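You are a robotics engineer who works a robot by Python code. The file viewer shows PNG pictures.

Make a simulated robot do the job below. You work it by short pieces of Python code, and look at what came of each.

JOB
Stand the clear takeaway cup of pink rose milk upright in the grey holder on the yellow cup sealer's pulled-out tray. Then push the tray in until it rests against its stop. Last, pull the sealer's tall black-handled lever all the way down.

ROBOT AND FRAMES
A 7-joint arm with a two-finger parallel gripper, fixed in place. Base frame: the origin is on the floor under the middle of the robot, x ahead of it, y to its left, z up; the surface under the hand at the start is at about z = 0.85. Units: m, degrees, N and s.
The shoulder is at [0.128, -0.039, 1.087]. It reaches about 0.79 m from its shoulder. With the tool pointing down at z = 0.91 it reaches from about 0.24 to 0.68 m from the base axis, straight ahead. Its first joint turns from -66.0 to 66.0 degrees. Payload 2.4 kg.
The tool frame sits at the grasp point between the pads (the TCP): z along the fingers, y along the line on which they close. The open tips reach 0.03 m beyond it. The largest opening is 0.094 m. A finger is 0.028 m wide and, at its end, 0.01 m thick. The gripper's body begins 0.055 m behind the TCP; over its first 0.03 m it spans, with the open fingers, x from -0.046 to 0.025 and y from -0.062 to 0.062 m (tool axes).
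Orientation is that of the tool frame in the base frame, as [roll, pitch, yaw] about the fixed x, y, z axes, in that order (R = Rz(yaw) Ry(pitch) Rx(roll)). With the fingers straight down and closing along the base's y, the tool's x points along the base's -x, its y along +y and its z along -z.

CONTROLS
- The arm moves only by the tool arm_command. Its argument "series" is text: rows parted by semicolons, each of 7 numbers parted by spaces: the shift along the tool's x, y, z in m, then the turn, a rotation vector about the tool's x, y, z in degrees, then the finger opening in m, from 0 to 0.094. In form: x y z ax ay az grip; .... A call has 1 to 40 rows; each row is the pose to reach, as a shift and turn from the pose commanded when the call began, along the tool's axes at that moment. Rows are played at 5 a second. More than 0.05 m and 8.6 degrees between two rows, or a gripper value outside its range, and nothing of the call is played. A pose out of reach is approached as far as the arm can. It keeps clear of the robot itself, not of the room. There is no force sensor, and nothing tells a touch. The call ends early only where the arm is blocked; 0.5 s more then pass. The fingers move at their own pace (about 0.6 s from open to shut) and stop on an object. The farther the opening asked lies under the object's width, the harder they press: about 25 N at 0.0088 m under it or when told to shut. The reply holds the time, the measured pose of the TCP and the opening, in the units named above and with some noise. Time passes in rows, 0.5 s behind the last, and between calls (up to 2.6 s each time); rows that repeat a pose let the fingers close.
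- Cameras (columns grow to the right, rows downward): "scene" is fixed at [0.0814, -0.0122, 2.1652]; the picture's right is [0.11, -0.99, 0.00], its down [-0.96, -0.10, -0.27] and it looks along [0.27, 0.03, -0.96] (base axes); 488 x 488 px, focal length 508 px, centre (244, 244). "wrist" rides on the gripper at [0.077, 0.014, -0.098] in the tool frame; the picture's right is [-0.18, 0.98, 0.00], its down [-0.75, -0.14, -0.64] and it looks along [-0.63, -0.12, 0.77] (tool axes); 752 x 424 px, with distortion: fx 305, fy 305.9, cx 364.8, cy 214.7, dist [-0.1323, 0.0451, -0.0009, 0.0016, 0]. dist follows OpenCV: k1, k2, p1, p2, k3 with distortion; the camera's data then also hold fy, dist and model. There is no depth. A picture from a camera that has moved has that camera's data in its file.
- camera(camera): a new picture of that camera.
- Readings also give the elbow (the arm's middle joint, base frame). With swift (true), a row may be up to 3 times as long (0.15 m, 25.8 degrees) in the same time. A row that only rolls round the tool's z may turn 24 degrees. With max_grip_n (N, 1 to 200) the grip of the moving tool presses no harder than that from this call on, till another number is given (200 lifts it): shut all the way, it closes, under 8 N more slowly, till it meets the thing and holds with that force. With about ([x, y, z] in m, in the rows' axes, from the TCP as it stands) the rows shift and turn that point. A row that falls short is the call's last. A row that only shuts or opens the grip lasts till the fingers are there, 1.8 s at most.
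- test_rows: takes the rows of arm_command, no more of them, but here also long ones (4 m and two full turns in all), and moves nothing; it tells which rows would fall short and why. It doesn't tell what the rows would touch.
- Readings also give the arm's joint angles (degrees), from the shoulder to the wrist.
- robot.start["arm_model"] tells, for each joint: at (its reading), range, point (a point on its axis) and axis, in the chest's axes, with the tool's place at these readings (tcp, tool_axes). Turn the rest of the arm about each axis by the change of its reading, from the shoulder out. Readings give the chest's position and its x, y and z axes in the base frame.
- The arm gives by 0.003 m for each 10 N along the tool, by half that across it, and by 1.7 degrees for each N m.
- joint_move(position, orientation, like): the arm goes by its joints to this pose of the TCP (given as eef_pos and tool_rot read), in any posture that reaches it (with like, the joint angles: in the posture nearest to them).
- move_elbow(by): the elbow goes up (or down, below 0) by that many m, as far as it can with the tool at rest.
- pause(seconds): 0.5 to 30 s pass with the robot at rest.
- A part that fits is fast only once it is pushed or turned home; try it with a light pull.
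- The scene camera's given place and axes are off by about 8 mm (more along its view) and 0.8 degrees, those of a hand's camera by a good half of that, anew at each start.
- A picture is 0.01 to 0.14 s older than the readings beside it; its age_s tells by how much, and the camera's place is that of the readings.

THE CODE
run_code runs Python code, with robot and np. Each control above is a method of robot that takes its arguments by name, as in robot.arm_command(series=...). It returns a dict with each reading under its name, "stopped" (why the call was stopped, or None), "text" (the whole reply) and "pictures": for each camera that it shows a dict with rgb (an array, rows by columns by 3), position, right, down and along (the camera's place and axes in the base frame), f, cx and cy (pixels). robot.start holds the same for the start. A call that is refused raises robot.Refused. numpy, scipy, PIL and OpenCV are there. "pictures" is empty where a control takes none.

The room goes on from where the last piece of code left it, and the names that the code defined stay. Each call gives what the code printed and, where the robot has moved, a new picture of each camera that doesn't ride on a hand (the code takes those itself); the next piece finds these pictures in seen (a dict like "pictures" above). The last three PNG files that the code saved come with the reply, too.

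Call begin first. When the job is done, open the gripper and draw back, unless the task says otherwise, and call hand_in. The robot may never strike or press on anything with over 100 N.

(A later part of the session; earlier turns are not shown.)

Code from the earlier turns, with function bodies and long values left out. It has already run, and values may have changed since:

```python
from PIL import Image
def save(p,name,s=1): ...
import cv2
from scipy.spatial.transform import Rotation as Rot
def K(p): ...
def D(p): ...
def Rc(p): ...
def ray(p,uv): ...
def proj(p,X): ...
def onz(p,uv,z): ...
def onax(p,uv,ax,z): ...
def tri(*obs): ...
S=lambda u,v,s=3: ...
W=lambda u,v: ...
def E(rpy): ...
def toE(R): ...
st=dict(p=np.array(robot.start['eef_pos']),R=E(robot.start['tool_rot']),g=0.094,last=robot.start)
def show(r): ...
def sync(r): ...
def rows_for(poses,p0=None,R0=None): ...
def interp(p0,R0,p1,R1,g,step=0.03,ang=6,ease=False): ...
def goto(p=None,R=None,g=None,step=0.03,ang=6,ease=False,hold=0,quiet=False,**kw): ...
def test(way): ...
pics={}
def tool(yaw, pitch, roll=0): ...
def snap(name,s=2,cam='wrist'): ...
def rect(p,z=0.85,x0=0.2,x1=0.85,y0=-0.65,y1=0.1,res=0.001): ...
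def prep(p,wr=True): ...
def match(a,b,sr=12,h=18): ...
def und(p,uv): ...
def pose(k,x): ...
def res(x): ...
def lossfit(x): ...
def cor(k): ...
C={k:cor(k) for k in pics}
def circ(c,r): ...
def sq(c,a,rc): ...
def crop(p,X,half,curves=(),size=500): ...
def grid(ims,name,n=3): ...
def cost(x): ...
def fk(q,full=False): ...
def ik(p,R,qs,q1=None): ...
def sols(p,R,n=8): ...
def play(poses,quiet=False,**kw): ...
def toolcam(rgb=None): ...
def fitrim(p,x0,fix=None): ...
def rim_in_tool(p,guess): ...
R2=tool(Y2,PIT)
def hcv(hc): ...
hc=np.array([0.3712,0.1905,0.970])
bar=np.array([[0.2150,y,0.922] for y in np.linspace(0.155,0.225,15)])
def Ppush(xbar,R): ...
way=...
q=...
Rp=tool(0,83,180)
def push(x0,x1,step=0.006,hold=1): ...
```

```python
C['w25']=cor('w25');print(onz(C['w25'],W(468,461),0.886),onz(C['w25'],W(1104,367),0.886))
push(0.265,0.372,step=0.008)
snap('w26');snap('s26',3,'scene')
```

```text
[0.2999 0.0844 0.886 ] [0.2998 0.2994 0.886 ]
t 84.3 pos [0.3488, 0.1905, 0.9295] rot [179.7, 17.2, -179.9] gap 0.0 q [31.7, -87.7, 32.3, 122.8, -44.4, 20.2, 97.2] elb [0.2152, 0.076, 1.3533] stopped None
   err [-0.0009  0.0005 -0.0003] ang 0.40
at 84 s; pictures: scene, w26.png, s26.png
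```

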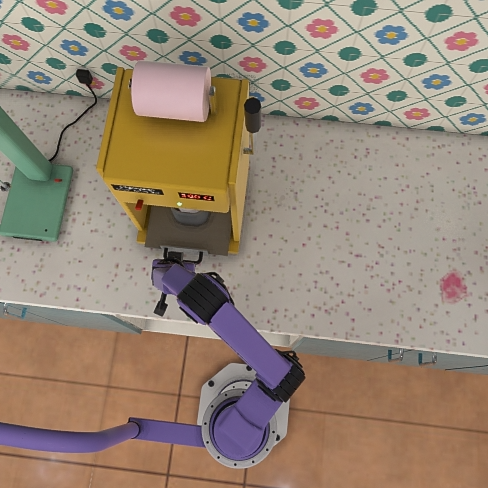

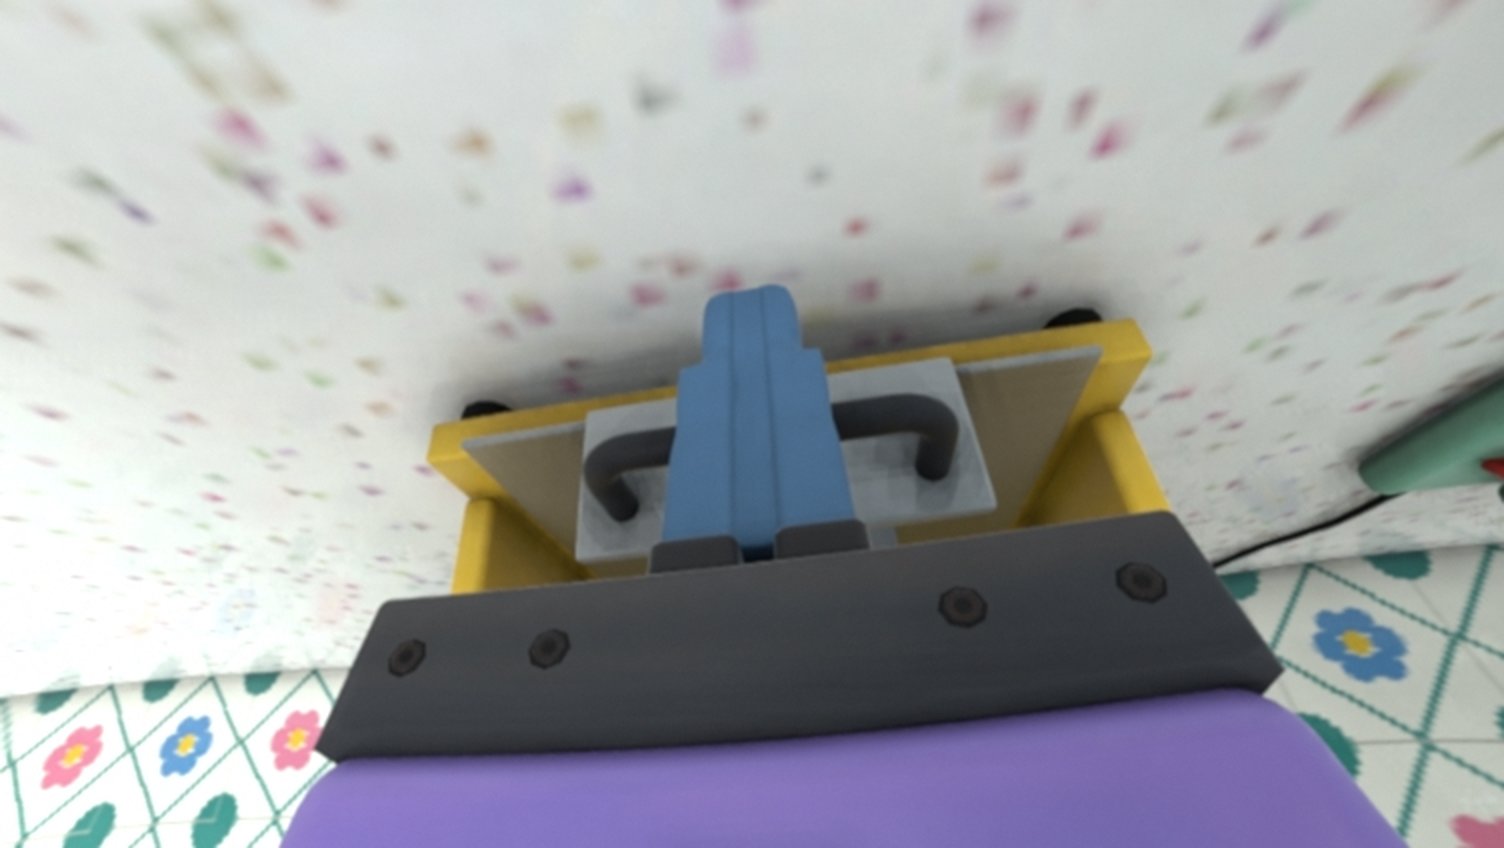

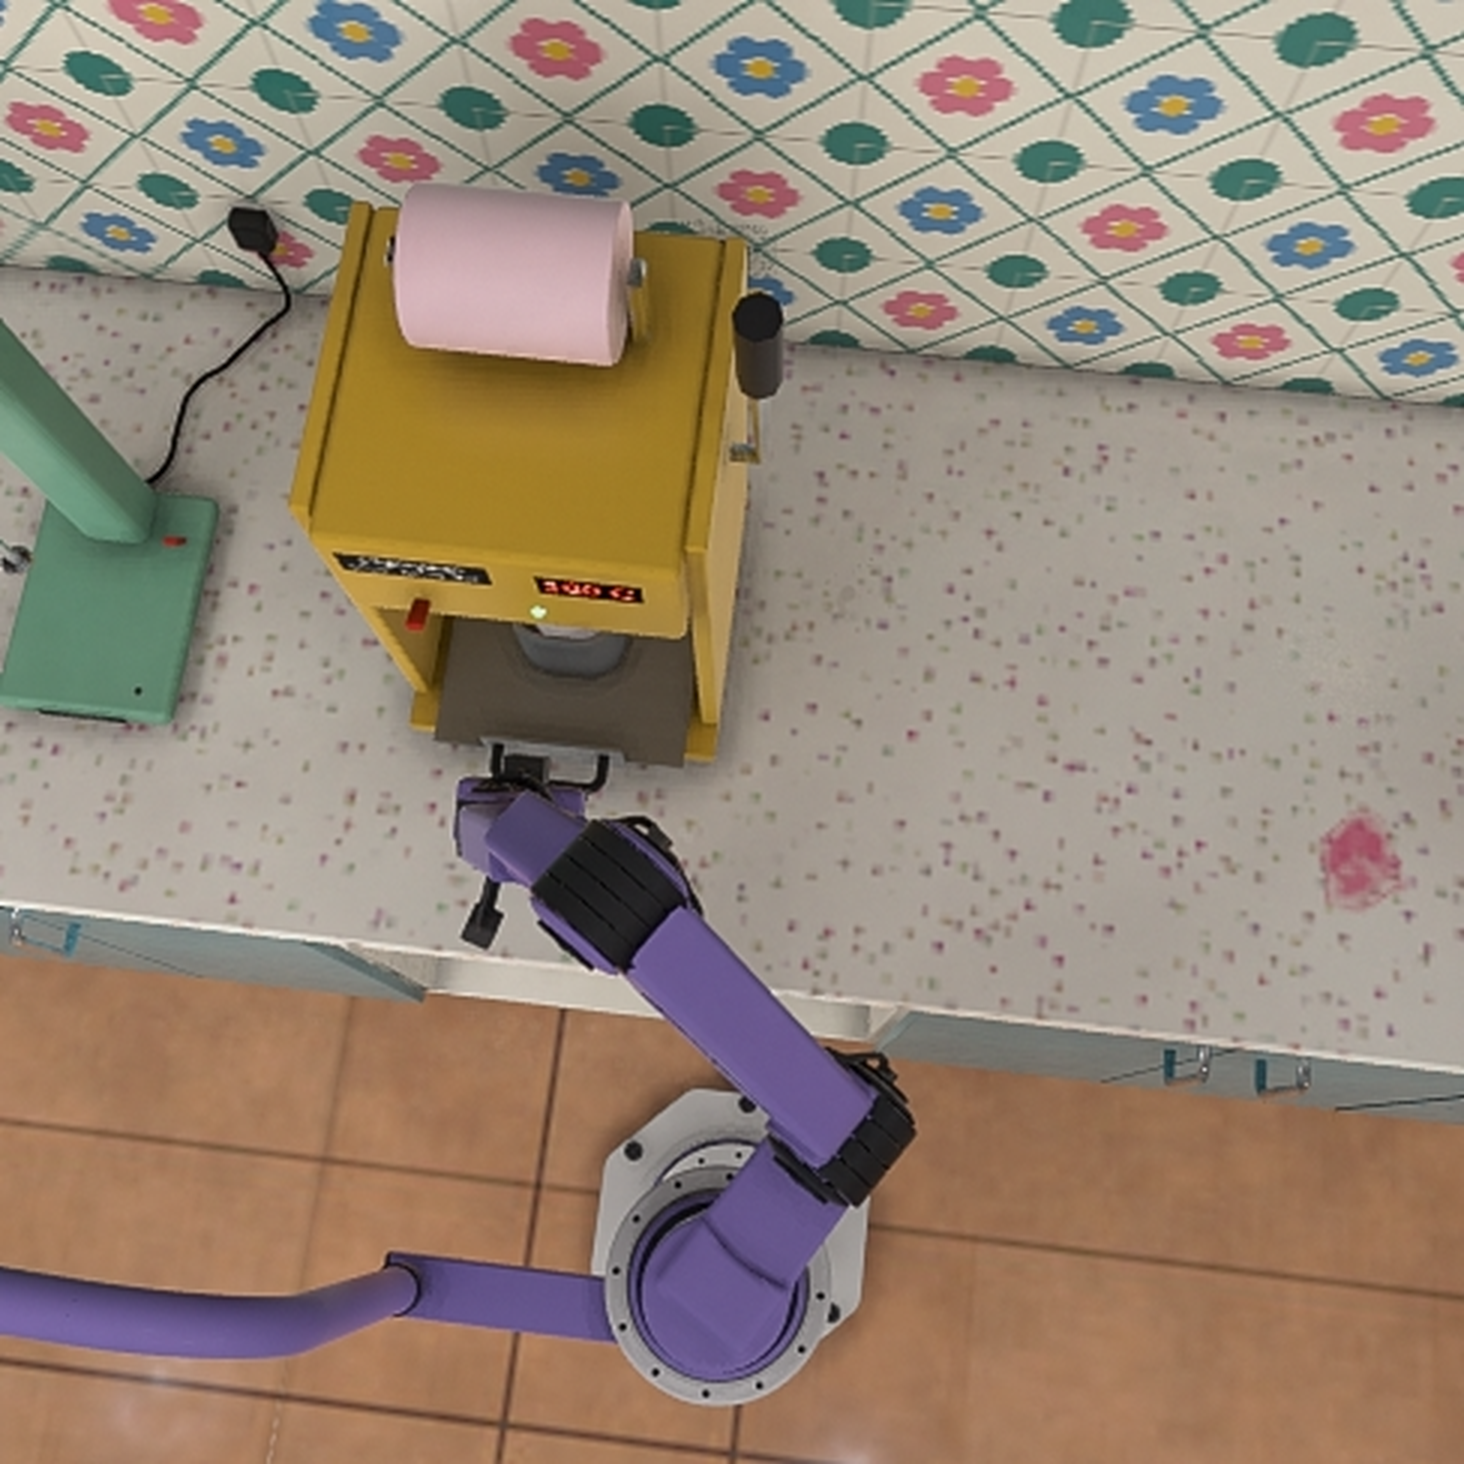

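```python
def track(a,b,uv,h=9,sr=8):
    ga=cv2.resize(a['rgb'],None,fx=4,fy=4,interpolation=cv2.INTER_CUBIC);gb=cv2.resize(b['rgb'],None,fx=4,fy=4,interpolation=cv2.INTER_CUBIC)
    u,v=int(round(uv[0]*4+1.5)),int(round(uv[1]*4+1.5));H=h*4;S_=sr*4
    c=cv2.matchTemplate(gb[v-H-S_:v+H+S_+1,u-H-S_:u+H+S_+1],ga[v-H:v+H+1,u-H:u+H+1],cv2.TM_CCOEFF_NORMED)
    j,i=np.unravel_index(c.argmax(),c.shape);return np.array(uv)+np.array([i-S_,j-S_])/4
feat={'hl':(W(935,470),0.922,7),'hr':(W(625,513),0.922,7),'bl':(W(1149,352),0.882,6),'br':(W(430,460),0.882,6)}
prev=pics['w26'];uv={k:np.array(v[0]) for k,v in feat.items()}
def meas(p):
    c=cor(p);X={k:onz(c,uv[k],feat[k][1])[0] for k in feat}
    return (X['hl']+X['hr'])/2,(X['bl']+X['br'])/2
h_,b_=meas(prev);rel=[h_-b_];print(h_,b_)
xc=0.372
for i in range(9):
    r=push(xc,xc+0.003,step=0.003,hold=1);xc+=0.003
    p=snap('w27')
    for k in feat: uv[k]=track(prev,p,uv[k],feat[k][2])
    prev=p;h_,b_=meas(p);rel.append(h_-b_);print('>>> cmd %.3f handle %.4f base %.4f step %.4f'%(xc,h_,b_,rel[-1]-rel[-2]))
    if rel[-1]-rel[-2]<0.001: break
```

```text
0.4009244742528926 0.416850380837282
t 85.0 pos [0.3517, 0.1918, 0.9287] rot [179.7, 17.2, -179.9] gap 0.0 q [31.4, -86.7, 32.6, 122.4, -44.0, 20.2, 96.1] elb [0.2162, 0.0756, 1.3522] stopped None
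   err [-0.001   0.0018 -0.0011] ang 0.40
>>> cmd 0.375 handle 0.4067 base 0.4183 step 0.0044
t 85.7 pos [0.357, 0.1914, 0.9316] rot [179.7, 17.1, -179.8] gap 0.0 q [30.9, -85.8, 32.5, 122.1, -43.2, 20.3, 94.7] elb [0.2207, 0.0777, 1.3536] stopped None
   err [0.0013 0.0014 0.0018] ang 0.42
>>> cmd 0.378 handle 0.4078 base 0.4169 step 0.0025
t 86.4 pos [0.359, 0.1905, 0.9311] rot [179.7, 17.2, -179.9] gap 0.0 q [30.9, -85.3, 32.5, 122.0, -43.1, 20.2, 94.2] elb [0.2197, 0.0751, 1.3499] stopped None
   err [0.0003 0.0005 0.0013] ang 0.40
>>> cmd 0.381 handle 0.4103 base 0.4172 step 0.0022
t 87.1 pos [0.3625, 0.1916, 0.9311] rot [179.7, 17.1, -179.9] gap 0.0 q [30.7, -84.5, 32.6, 121.6, -42.6, 20.3, 93.3] elb [0.2204, 0.0774, 1.3508] stopped None
   err [0.0008 0.0016 0.0013] ang 0.36
>>> cmd 0.384 handle 0.4152 base 0.4185 step 0.0036
t 87.8 pos [0.363, 0.1917, 0.9307] rot [179.8, 17.0, -179.8] gap 0.0 q [30.4, -84.1, 32.7, 121.6, -42.1, 20.3, 92.6] elb [0.224, 0.0778, 1.351] stopped None
   err [-0.0017  0.0017  0.0009] ang 0.32
>>> cmd 0.387 handle 0.4173 base 0.4195 step 0.0011
t 88.7 pos [0.3636, 0.1912, 0.9303] rot [179.9, 16.6, -179.4] gap 0.0 q [30.0, -83.5, 32.8, 121.5, -41.6, 20.1, 91.6] elb [0.2253, 0.079, 1.3542] stopped None
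   err [-0.0041  0.0012  0.0005] ang 0.75
>>> cmd 0.390 handle 0.4150 base 0.4182 step -0.0010
at 89 s; pictures: scene, w27.png
```

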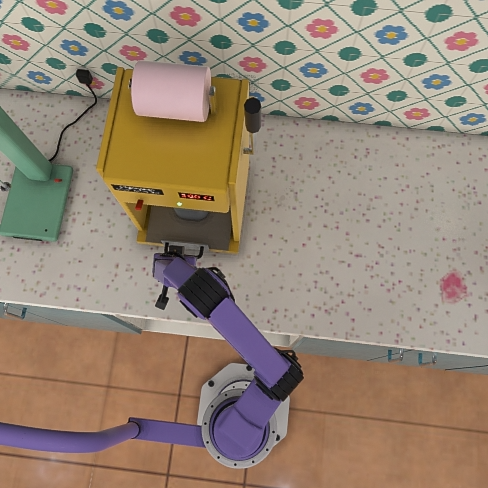

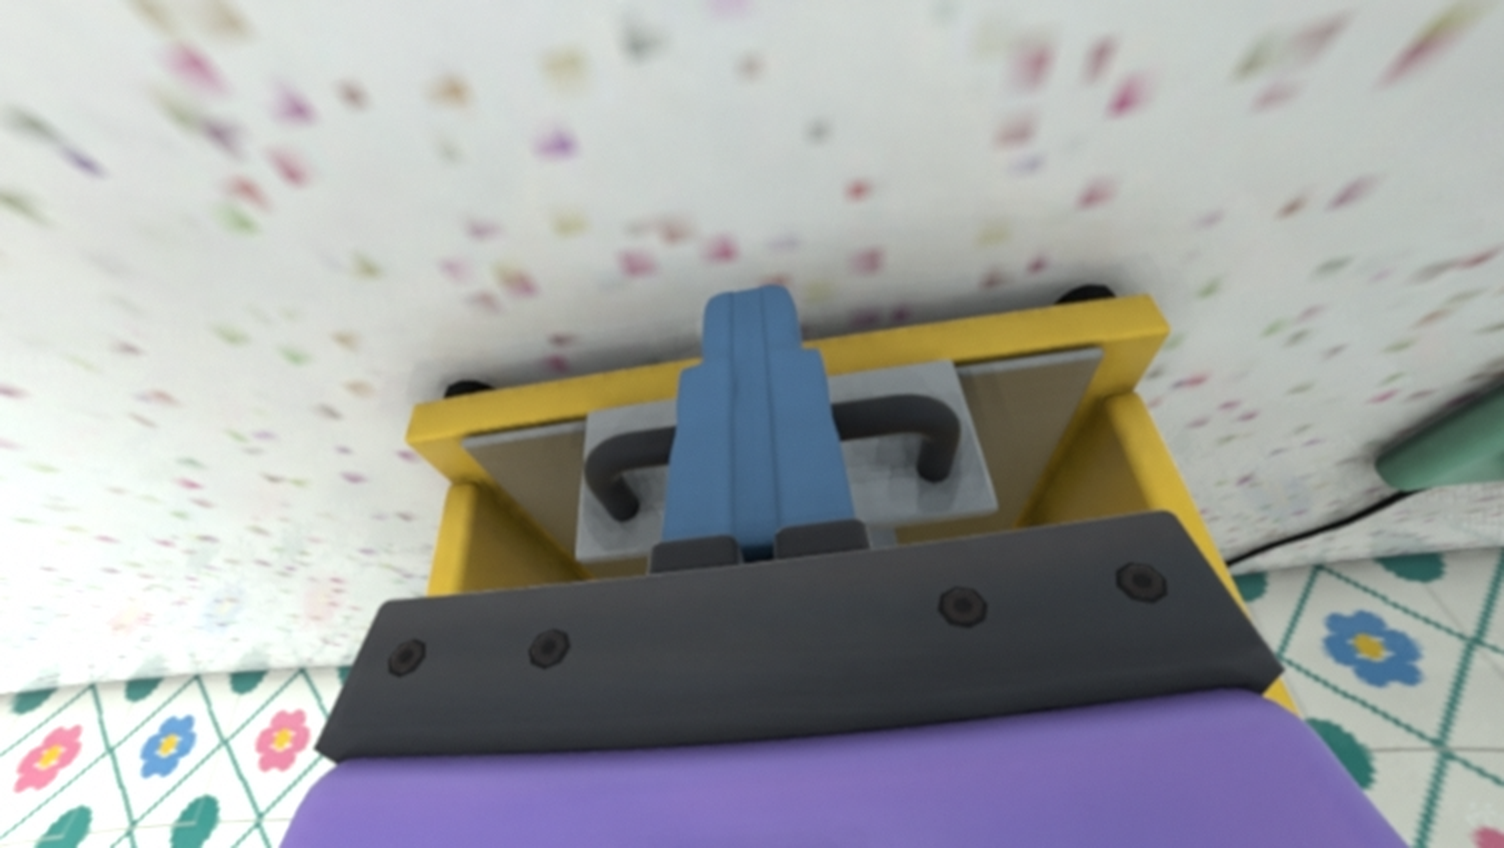

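```python
push(0.390,0.375,step=0.004)
p=snap('w28')
goto([0.32,0.19,0.96],step=0.02)
test([([0.35,0.16,1.05],tool(10,55,180))])
goto([0.35,0.16,1.05],tool(10,55,180),g=0.094,step=0.02,hold=4)
snap('w29')
Image.fromarray(pics['w29']['rgb'][::-1,::-1]).resize((1504,848),Image.LANCZOS).save('w29.png')
```

```text
t 90.2 pos [0.3547, 0.1918, 0.9308] rot [179.7, 17.1, -179.9] gap 0.0 q [31.4, -86.5, 32.4, 122.4, -43.9, 20.2, 95.8] elb [0.2179, 0.0766, 1.3505] stopped None
   err [0.002  0.0018 0.001 ] ang 0.36
t 91.2 pos [0.3214, 0.1915, 0.9597] rot [179.7, 17.1, -179.9] gap 0.0 q [29.3, -89.6, 24.4, 127.4, -38.8, 24.0, 95.3] elb [0.1877, 0.0599, 1.3735] stopped None
   err [ 0.0014  0.0015 -0.0003] ang 0.36
1 rows: every row is in reach
t 93.1 pos [0.3527, 0.1597, 1.0503] rot [179.4, 35.1, -170.3] gap 0.0941 q [38.3, -96.7, 8.4, 132.2, -62.6, 28.5, 102.2] elb [0.1412, -0.0242, 1.4034] stopped None
   err [ 0.0027 -0.0003  0.0003] ang 0.50
at 93 s; pictures: scene, w28.png, w29.png
```

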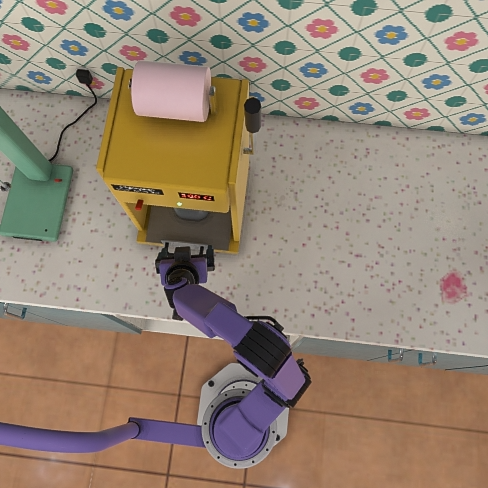

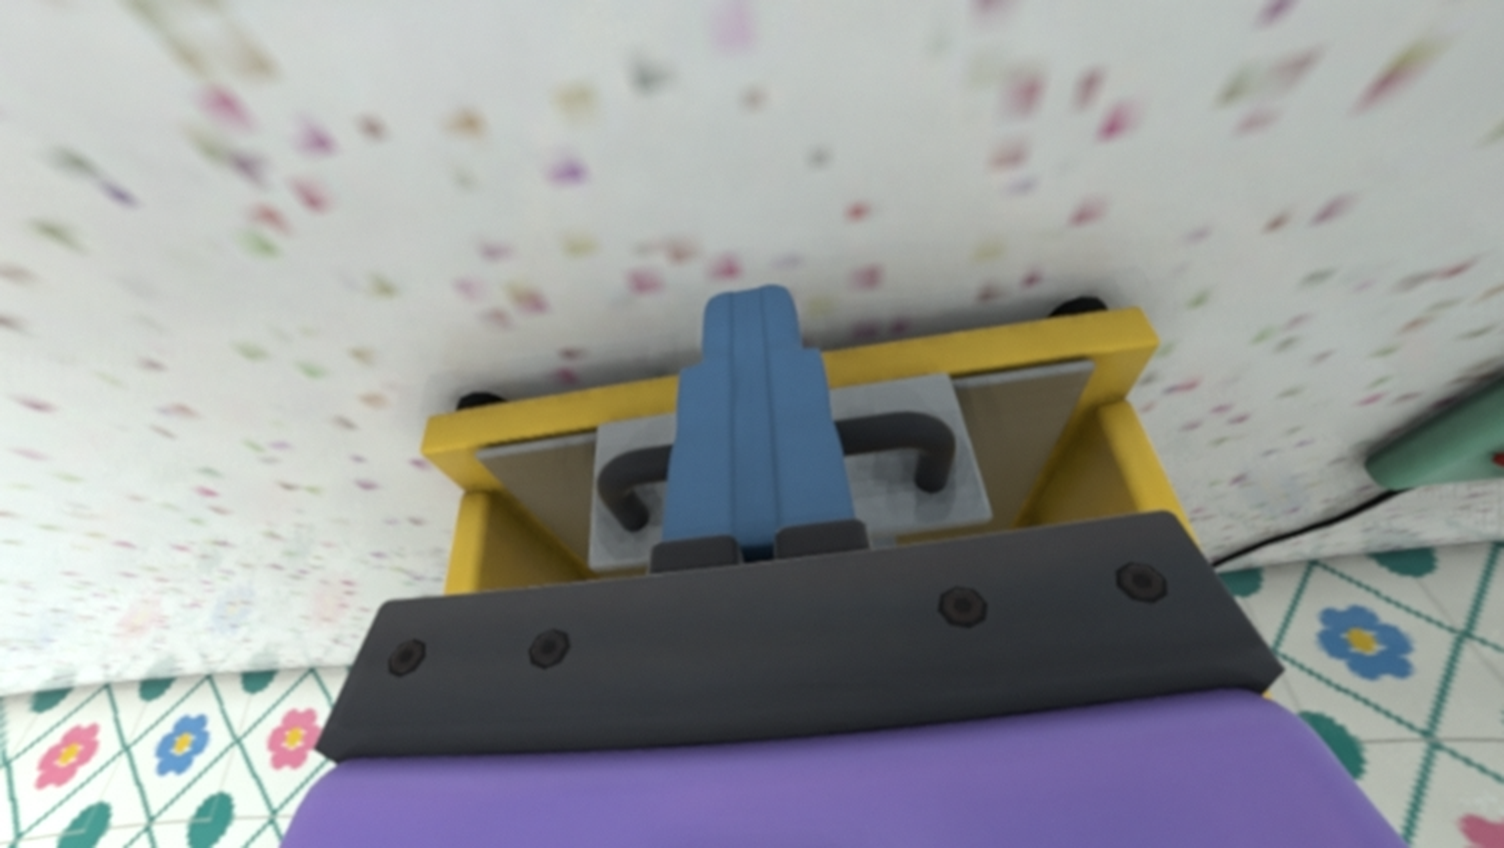

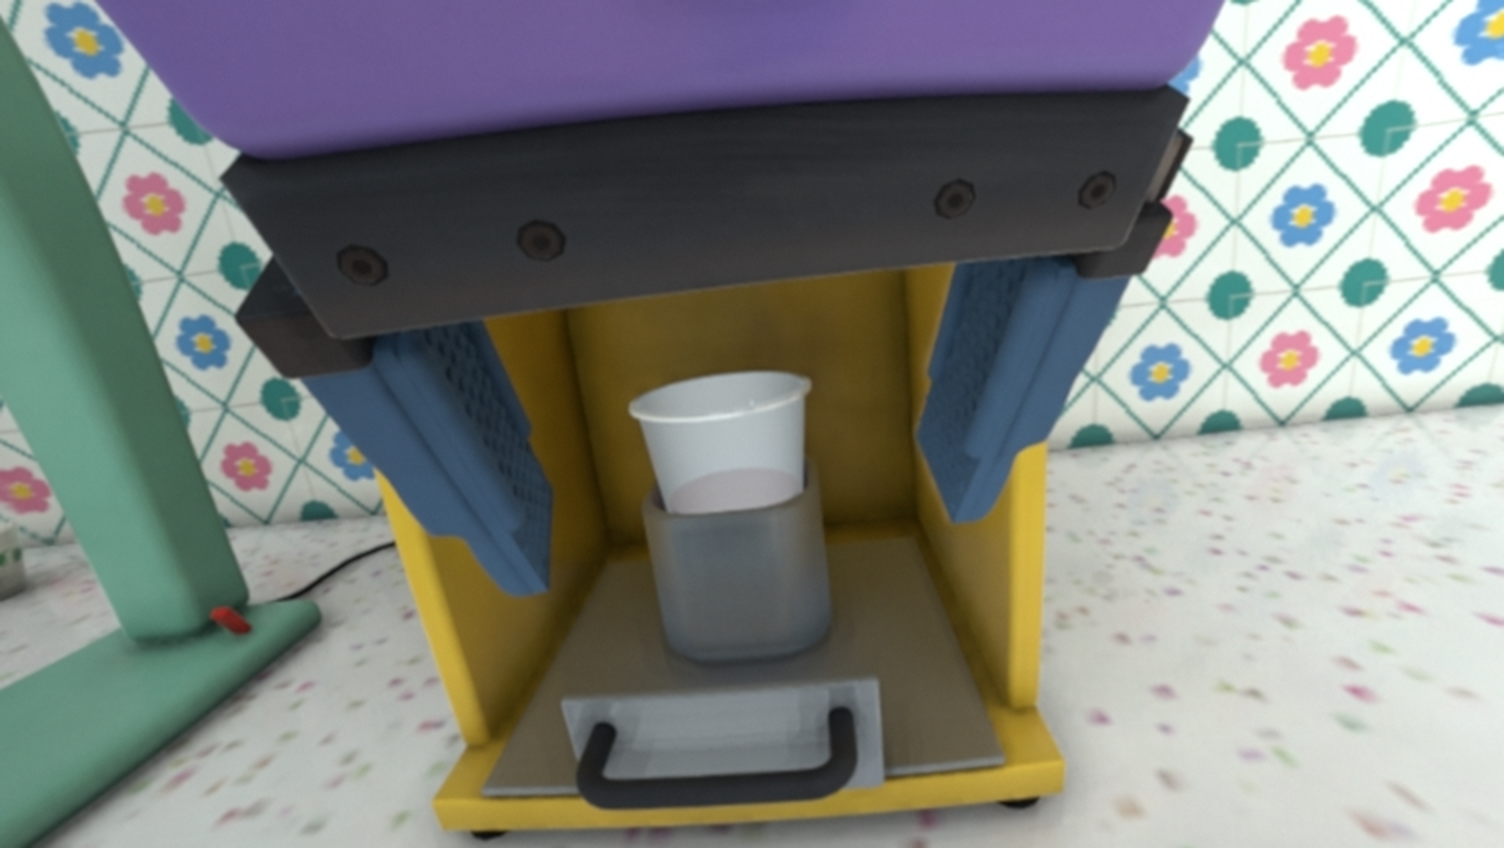

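```python
C['w29']=cor('w29')
print('rim',fitrim(C['w29'],np.array([0.542,0.19,1.018])))
cv=[circ([0.542,0.19,1.101],0.058)[::2],circ([0.542,0.19,1.081],0.058)[::2]]
grid([crop(C[k],[0.52,0.19,1.09],110,cv) for k in ['w17','w18','w4']],'press.png')
PV=np.array([0.5468,0.0292,1.2125]);RL=0.21
def lever(phi,beta=15,r=None,back=0):
    r=RL if r is None else r
    f=np.radians(phi);b=np.radians(beta)
    u=np.array([-np.sin(f),0,np.cos(f)]);n=np.array([np.cos(f),0,np.sin(f)])
    z=np.cos(b)*np.array([0,1,0])+np.sin(b)*n
    return PV+r*u-back*z,np.array([u,np.cross(z,u),z]).T
for beta in [0,15,30]:
    q=np.array([30,-10,20,70,80,90,60.]);print('beta',beta)
    for phi,bk in [(10,0.08),(10,0),(40,0),(70,0),(100,0),(120,0)]:
        q,e=ik(*lever(phi,beta,back=bk),q);print(phi,q.round(0),round(e,2),fk(q,True)[2][[3,5]].round(3).tolist())
```

```text
rim [205044.3368  31295.7889 -53439.3999]
beta 0
10 [ 37. -14.  31.  50.  93. 112.  89.] 0.0 [[0.268, -0.148, 1.355], [0.51, -0.249, 1.419]]
10 [ 33. -19.  24.  62.  91. 104.  84.] 0.0 [[0.251, -0.106, 1.375], [0.51, -0.169, 1.419]]
40 [ 42. -28.   5.  97.  87. 104.  37.] 0.0 [[0.152, -0.103, 1.407], [0.412, -0.169, 1.373]]
70 [ 48. -33.   1. 123.  82. 102. -14.] 0.0 [[0.119, -0.107, 1.411], [0.349, -0.169, 1.284]]
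100 [ 54. -40.  16. 133.  79.  97. -70.] 0.0 [[0.183, -0.132, 1.393], [0.34, -0.169, 1.176]]
120 [  54.  -42.   32.  128.   79.   94. -101.] 0.0 [[0.252, -0.145, 1.352], [0.365, -0.169, 1.108]]
beta 15
10 [ 36. -10.  14.  79.  92. 101.  78.] 0.0 [[0.197, -0.121, 1.396], [0.439, -0.239, 1.407]]
10 [ 28. -12.  12.  81.  93.  91.  77.] 0.0 [[0.2, -0.088, 1.399], [0.46, -0.162, 1.41]]
40 [ 34. -16.  -2. 113.  97. 100.  31.] 0.0 [[0.125, -0.08, 1.412], [0.373, -0.162, 1.34]]
70 [ 41. -23.   2. 134.  91. 109. -23.] 0.0 [[0.135, -0.098, 1.41], [0.332, -0.162, 1.236]]
100 [ 45. -30.  26. 135.  78. 110. -81.] 0.0 [[0.24, -0.133, 1.371], [0.349, -0.162, 1.126]]
120 [  45.  -33.   42.  124.   73.  107. -108.] 0.0 [[0.304, -0.142, 1.318], [0.391, -0.162, 1.063]]
beta 30
10 [35. -8. -0. 99. 95. 88. 72.] 0.0 [[0.133, -0.089, 1.411], [0.373, -0.212, 1.395]]
10 [ 26. -10.   2.  96.  97.  77.  73.] 0.0 [[0.153, -0.068, 1.41], [0.413, -0.142, 1.402]]
40 [ 30. -12.  -9. 126. 109.  94.  26.] 0.0 [[0.099, -0.062, 1.412], [0.336, -0.142, 1.31]]
70 [ 45. -33.   7. 141. 105. 114. -32.] 0.01 [[0.155, -0.107, 1.406], [0.316, -0.142, 1.191]]
100 [ 64. -59.  34. 128.  89. 115. -81.] 19.42 [[0.245, -0.138, 1.345], [0.351, -0.148, 1.097]]
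120 [  34.  -19.   48.  123.   66.  115. -114.] 16.25 [[0.339, -0.131, 1.295], [0.405, -0.148, 1.033]]
at 93 s; pictures: press.png
```

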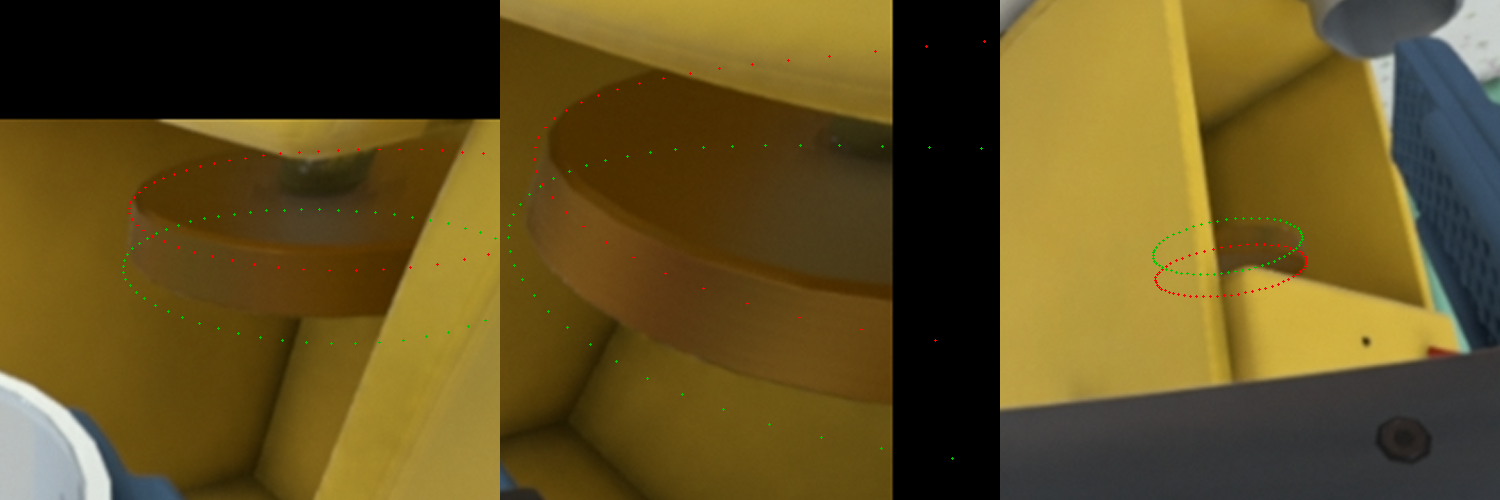

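```python
B=6
way=[([0.28,0.10,1.12],tool(0,85,180)),([0.31,-0.02,1.17],tool(85,90,0)),([0.36,-0.09,1.25],tool(85,50,0)),([0.45,-0.09,1.38],tool(85,10,0)),lever(10,B,back=0.09)]
test(way+[lever(f,B) for f in [10,30,50,70,90,110]])
```

```text
17 rows: every row is in reach
at 93 s; pictures: scene
```

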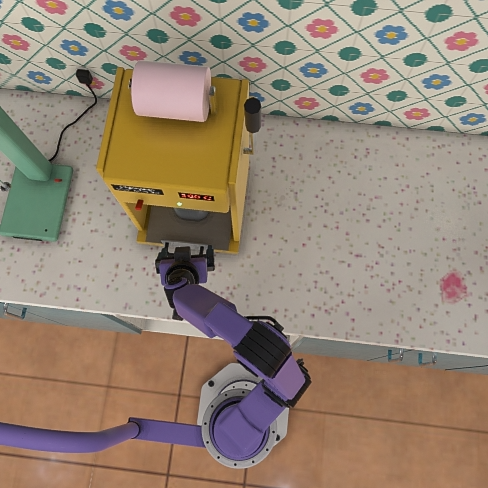

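```python
for p_,R_ in way: goto(p_,R_,step=0.03,ang=8)
goto(hold=2)
p=snap('w30');C['w30']=cor('w30')
ax=np.array([lever(9.8,0,r)[0] for r in np.linspace(0,0.249,40)])
grid([crop(C['w30'],lever(10,0,0.15)[0],170,[ax],900)],'lev.png',1)
```

```text
t 94.4 pos [0.282, 0.1025, 1.1232] rot [179.8, 5.1, -180.0] gap 0.0941 q [36.9, -86.3, -7.8, 123.5, -4.3, 60.9, 51.4] elb [0.0997, -0.0887, 1.4159] stopped None
   err [0.002  0.0025 0.0032] ang 0.22
t 97.3 pos [0.31, -0.0199, 1.1698] rot [179.9, -0.2, 85.1] gap 0.0941 q [49.7, -69.8, -10.8, 115.6, 0.0, 75.1, 115.0] elb [0.0594, -0.1119, 1.411] stopped None
   err [ 0.      0.0001 -0.0002] ang 0.24
t 98.7 pos [0.3611, -0.0908, 1.2493] rot [-180.0, -40.3, 84.9] gap 0.0941 q [57.8, -37.1, 0.3, 97.7, 38.6, 93.9, 72.9] elb [0.0987, -0.1224, 1.4072] stopped None
   err [ 0.0011 -0.0008 -0.0007] ang 0.32
t 100.3 pos [0.4504, -0.0907, 1.3783] rot [178.4, -80.3, 86.5] gap 0.0941 q [49.2, -21.2, 19.6, 70.3, 79.5, 112.6, 85.7] elb [0.1969, -0.1582, 1.3843] stopped None
   err [ 0.0004 -0.0007 -0.0017] ang 0.41
t 101.4 pos [0.5015, -0.0585, 1.4167] rot [83.4, -80.1, -179.5] gap 0.0941 q [43.4, -20.2, 25.8, 60.8, 92.2, 107.0, 84.1] elb [0.2379, -0.1494, 1.374] stopped None
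   err [ 0.0004  0.0018 -0.001 ] ang 0.17
t 102.1 pos [0.5015, -0.0586, 1.4168] rot [83.5, -80.1, -179.5] gap 0.0941 q [43.4, -20.3, 25.8, 60.8, 92.2, 107.0, 84.1] elb [0.2379, -0.1494, 1.374] stopped None
   err [ 0.0004  0.0017 -0.0009] ang 0.13
at 102 s; pictures: scene, w30.png, lev.png
```

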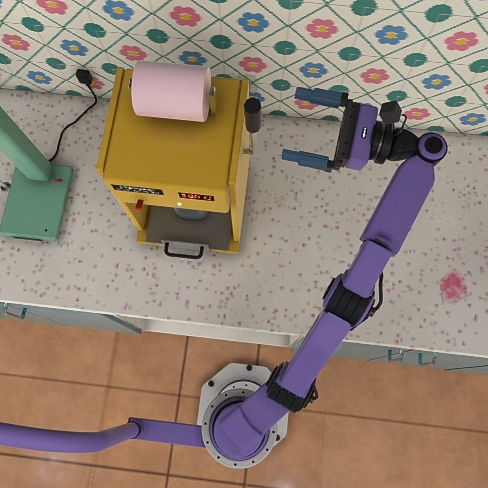

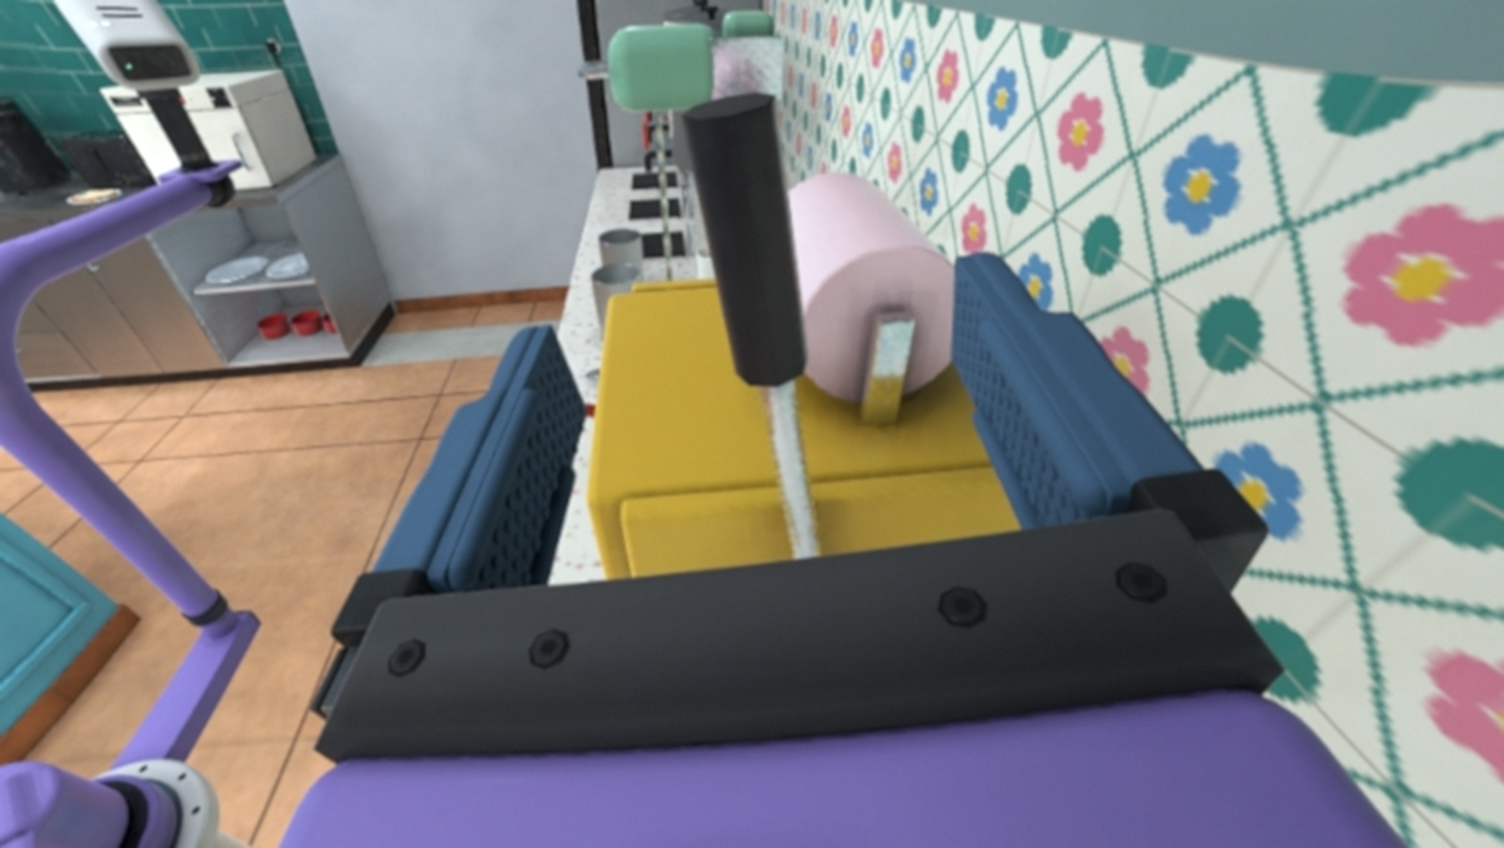

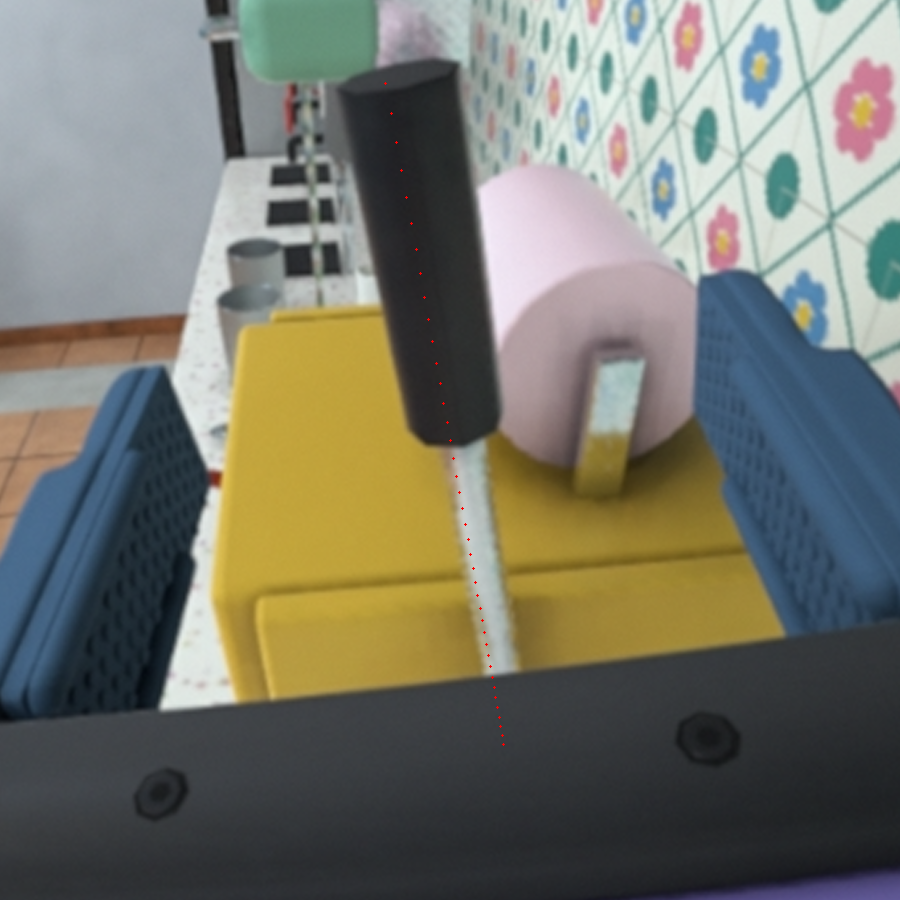

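```python
print('top',tri((C['w30'],W(729,105)),(C['w10'],W(832,519)),(C['s0'],S(758,318))))
print('grip bottom',tri((C['w30'],W(771,367)),(C['w10'],W(790,364)),(C['w9'],W(859,468)),(C['s0'],S(759,380))))
print('rod',onax(C['w30'],W(804,553),1,0.029))
PV=np.array([0.548,0.0285,1.2125])
goto(*lever(9.7,B),step=0.015,ease=True,hold=1)
snap('w31')
goto(g=0.0,hold=4,max_grip_n=20)
snap('w32')
```

```text
top (array([0.5058, 0.0296, 1.4583]), array([0.002 , 0.0005, 0.0016]))
grip bottom (array([0.5198, 0.0301, 1.3688]), array([0.0022, 0.0016, 0.0011, 0.0018]))
rod [0.5413 0.029  1.2619]
t 104.2 pos [0.5132, 0.028, 1.4181] rot [83.3, -80.2, -179.4] gap 0.0941 q [39.8, -27.8, 21.2, 67.4, 91.3, 95.9, 81.8] elb [0.2284, -0.1165, 1.3816] stopped None
   err [ 0.0006 -0.0005 -0.0014] ang 0.18
t 107.2 pos [0.5128, 0.0292, 1.418] rot [83.9, -80.3, -179.5] gap 0.0323 q [39.7, -27.8, 21.3, 67.2, 91.2, 96.4, 82.0] elb [0.2328, -0.1133, 1.3785] stopped None
   err [ 0.0002  0.0007 -0.0015] ang 0.40
at 107 s; pictures: scene, w31.png, w32.png
```

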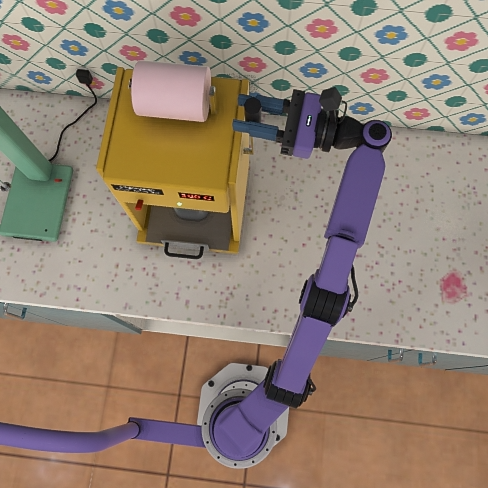

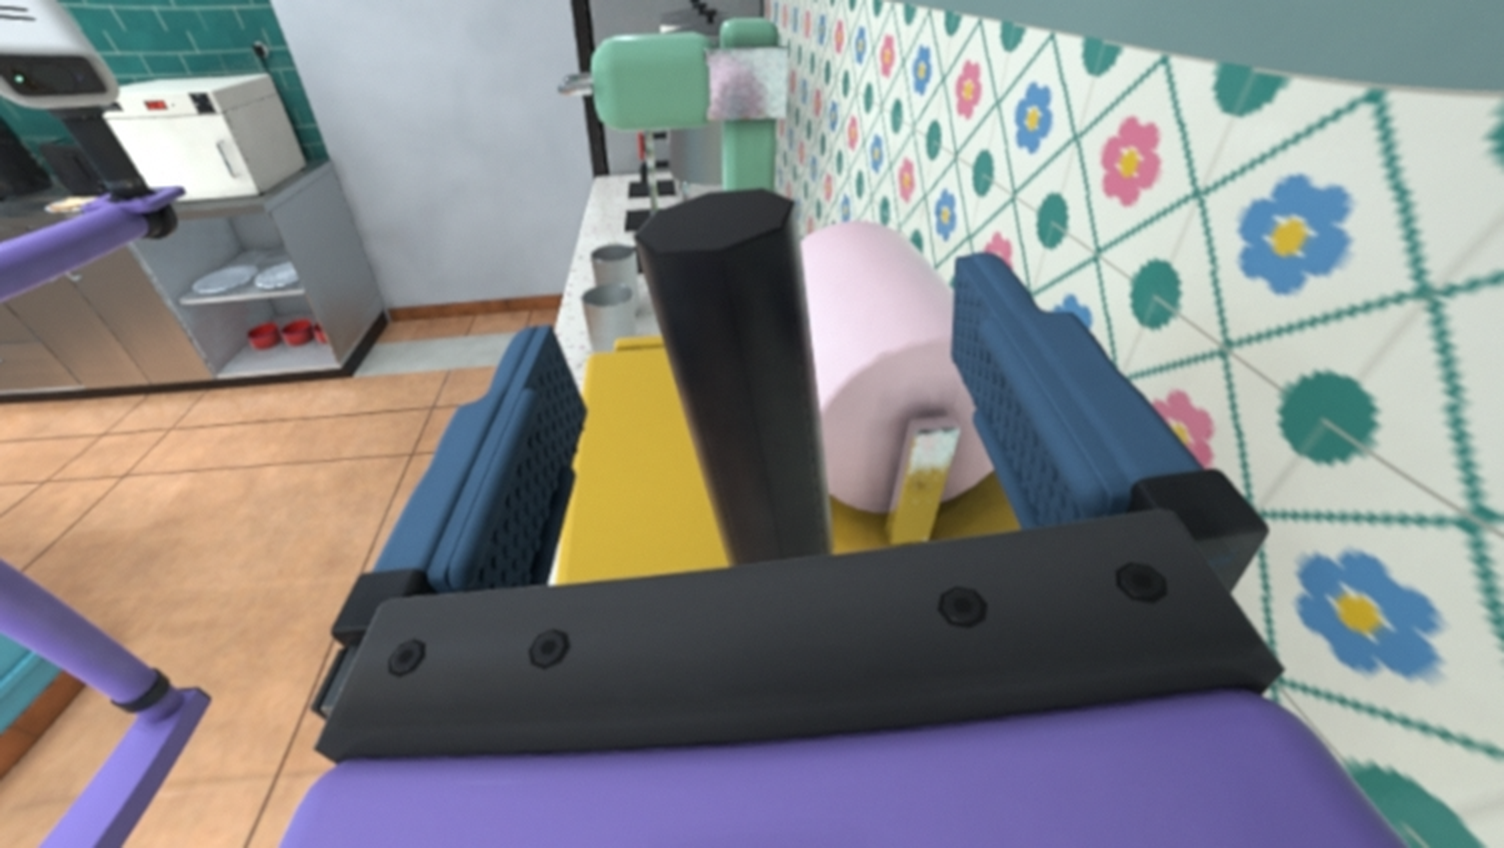

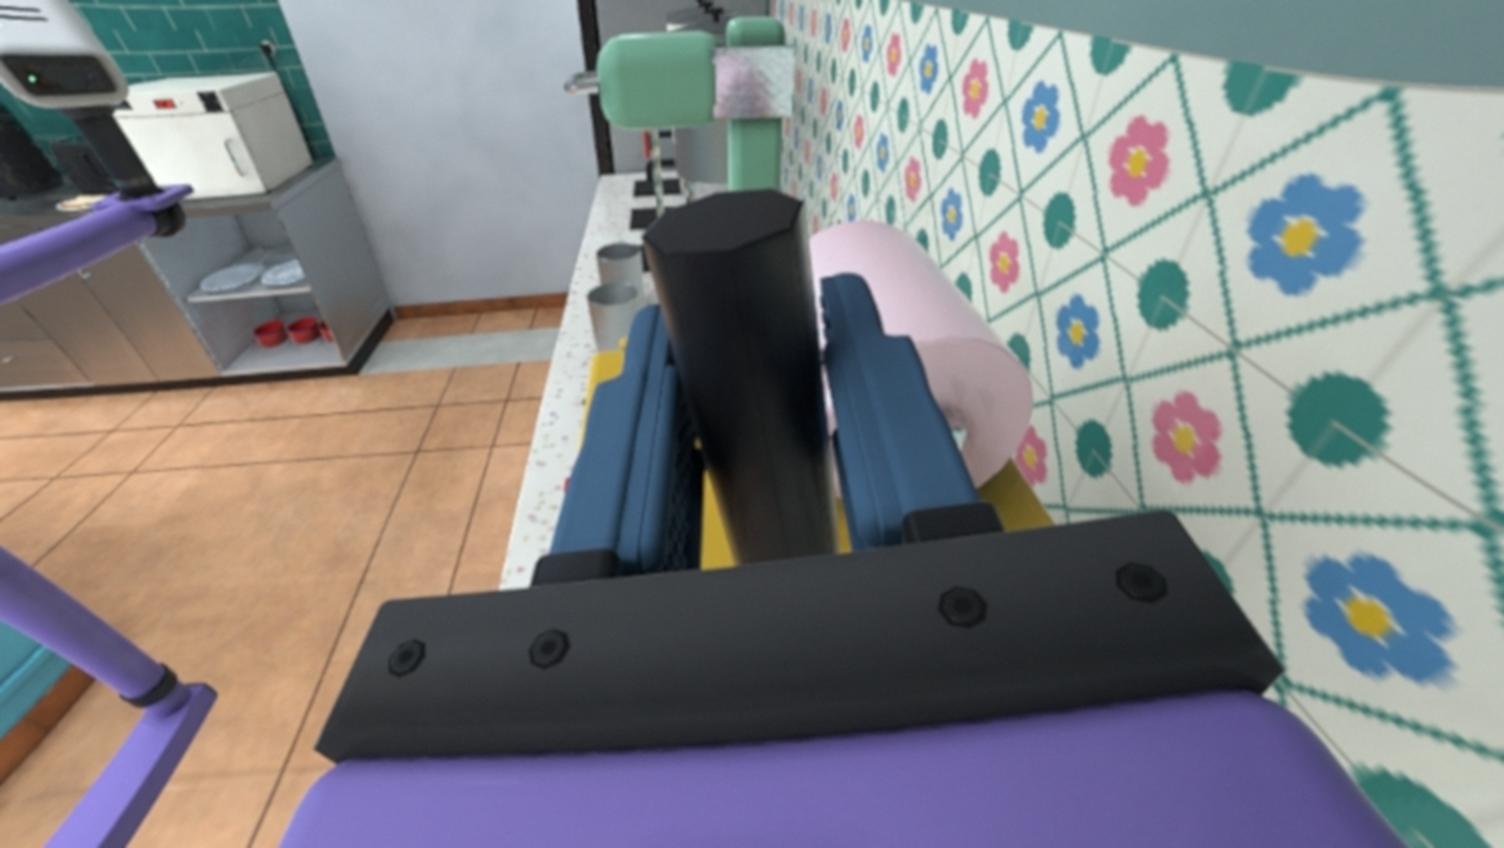

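```python
phi=9.7;log=[]
def lstep(d,hold=0,**kw):
    global phi
    n=int(np.ceil(abs(d)/1.0))
    ps=[(*lever(phi+d*(i+1)/n,B),st['g']) for i in range(n)]
    phi+=d
    r=play(ps+[ps[-1]]*hold,quiet=True,**kw)
    e=np.array(r['eef_pos'])-st['p'];f=np.radians(phi)
    lag=e@[np.cos(f),0,np.sin(f)];rad=e@[-np.sin(f),0,np.cos(f)]
    rv=Rot.from_matrix(st['R'].T@E(r['tool_rot'])).as_rotvec(degrees=True)
    pf=fk(r['joint angles'])[0]-st['p']
    print('phi %.1f lag %.1f (fk %.1f) rad %.1f y %.1f rot %s gap %.4f'%(phi,lag*1e3,pf@[np.cos(f),0,np.sin(f)]*1e3,rad*1e3,e[1]*1e3,rv.round(1),r['finger_gap']))
    log.append((phi,lag));return lag
lstep(1.0,max_grip_n=30)
for d in [1,1.3]+[2]*11:
    if lstep(d)>0.0055: break
snap('w33')
```

```text
phi 10.7 lag 0.2 (fk 0.9) rad -1.3 y -0.1 rot [0.4 0.  0.6] gap 0.0323
phi 11.7 lag -0.1 (fk -0.1) rad -0.4 y -1.1 rot [0.4 0.  0.4] gap 0.0323
phi 13.0 lag -1.0 (fk 0.1) rad -1.8 y 1.2 rot [0.4 0.1 0.3] gap 0.0323
phi 15.0 lag 1.4 (fk 0.2) rad -1.1 y 0.2 rot [0.3 0.  0.4] gap 0.0323
phi 17.0 lag 0.7 (fk -0.2) rad -0.8 y 0.1 rot [0.3 0.  0.4] gap 0.0323
phi 19.0 lag 0.8 (fk 0.1) rad -1.9 y 0.4 rot [0.4 0.  0.6] gap 0.0323
phi 21.0 lag 0.3 (fk 0.1) rad -2.6 y 0.5 rot [0.5 0.1 0.5] gap 0.0323
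phi 23.0 lag 1.7 (fk 1.2) rad -2.6 y 0.6 rot [ 0.4 -0.   0.9] gap 0.0323
phi 25.0 lag 0.7 (fk 0.8) rad 0.1 y 0.3 rot [0.5 0.1 0.6] gap 0.0323
phi 27.0 lag 1.8 (fk 1.0) rad -1.2 y 0.0 rot [ 0.2 -0.   0.7] gap 0.0323
phi 29.0 lag 1.2 (fk 1.1) rad -0.8 y 0.8 rot [0.3 0.  0.7] gap 0.0323
phi 31.0 lag 0.3 (fk 1.4) rad -0.4 y 0.3 rot [ 0.3 -0.   0.8] gap 0.0323
phi 33.0 lag 1.9 (fk 1.5) rad -1.4 y 1.1 rot [ 0.2 -0.   0.9] gap 0.0323
phi 35.0 lag 0.9 (fk 1.3) rad -2.0 y 0.5 rot [ 0.2 -0.   0.8] gap 0.0323
at 118 s; pictures: scene, w33.png
```

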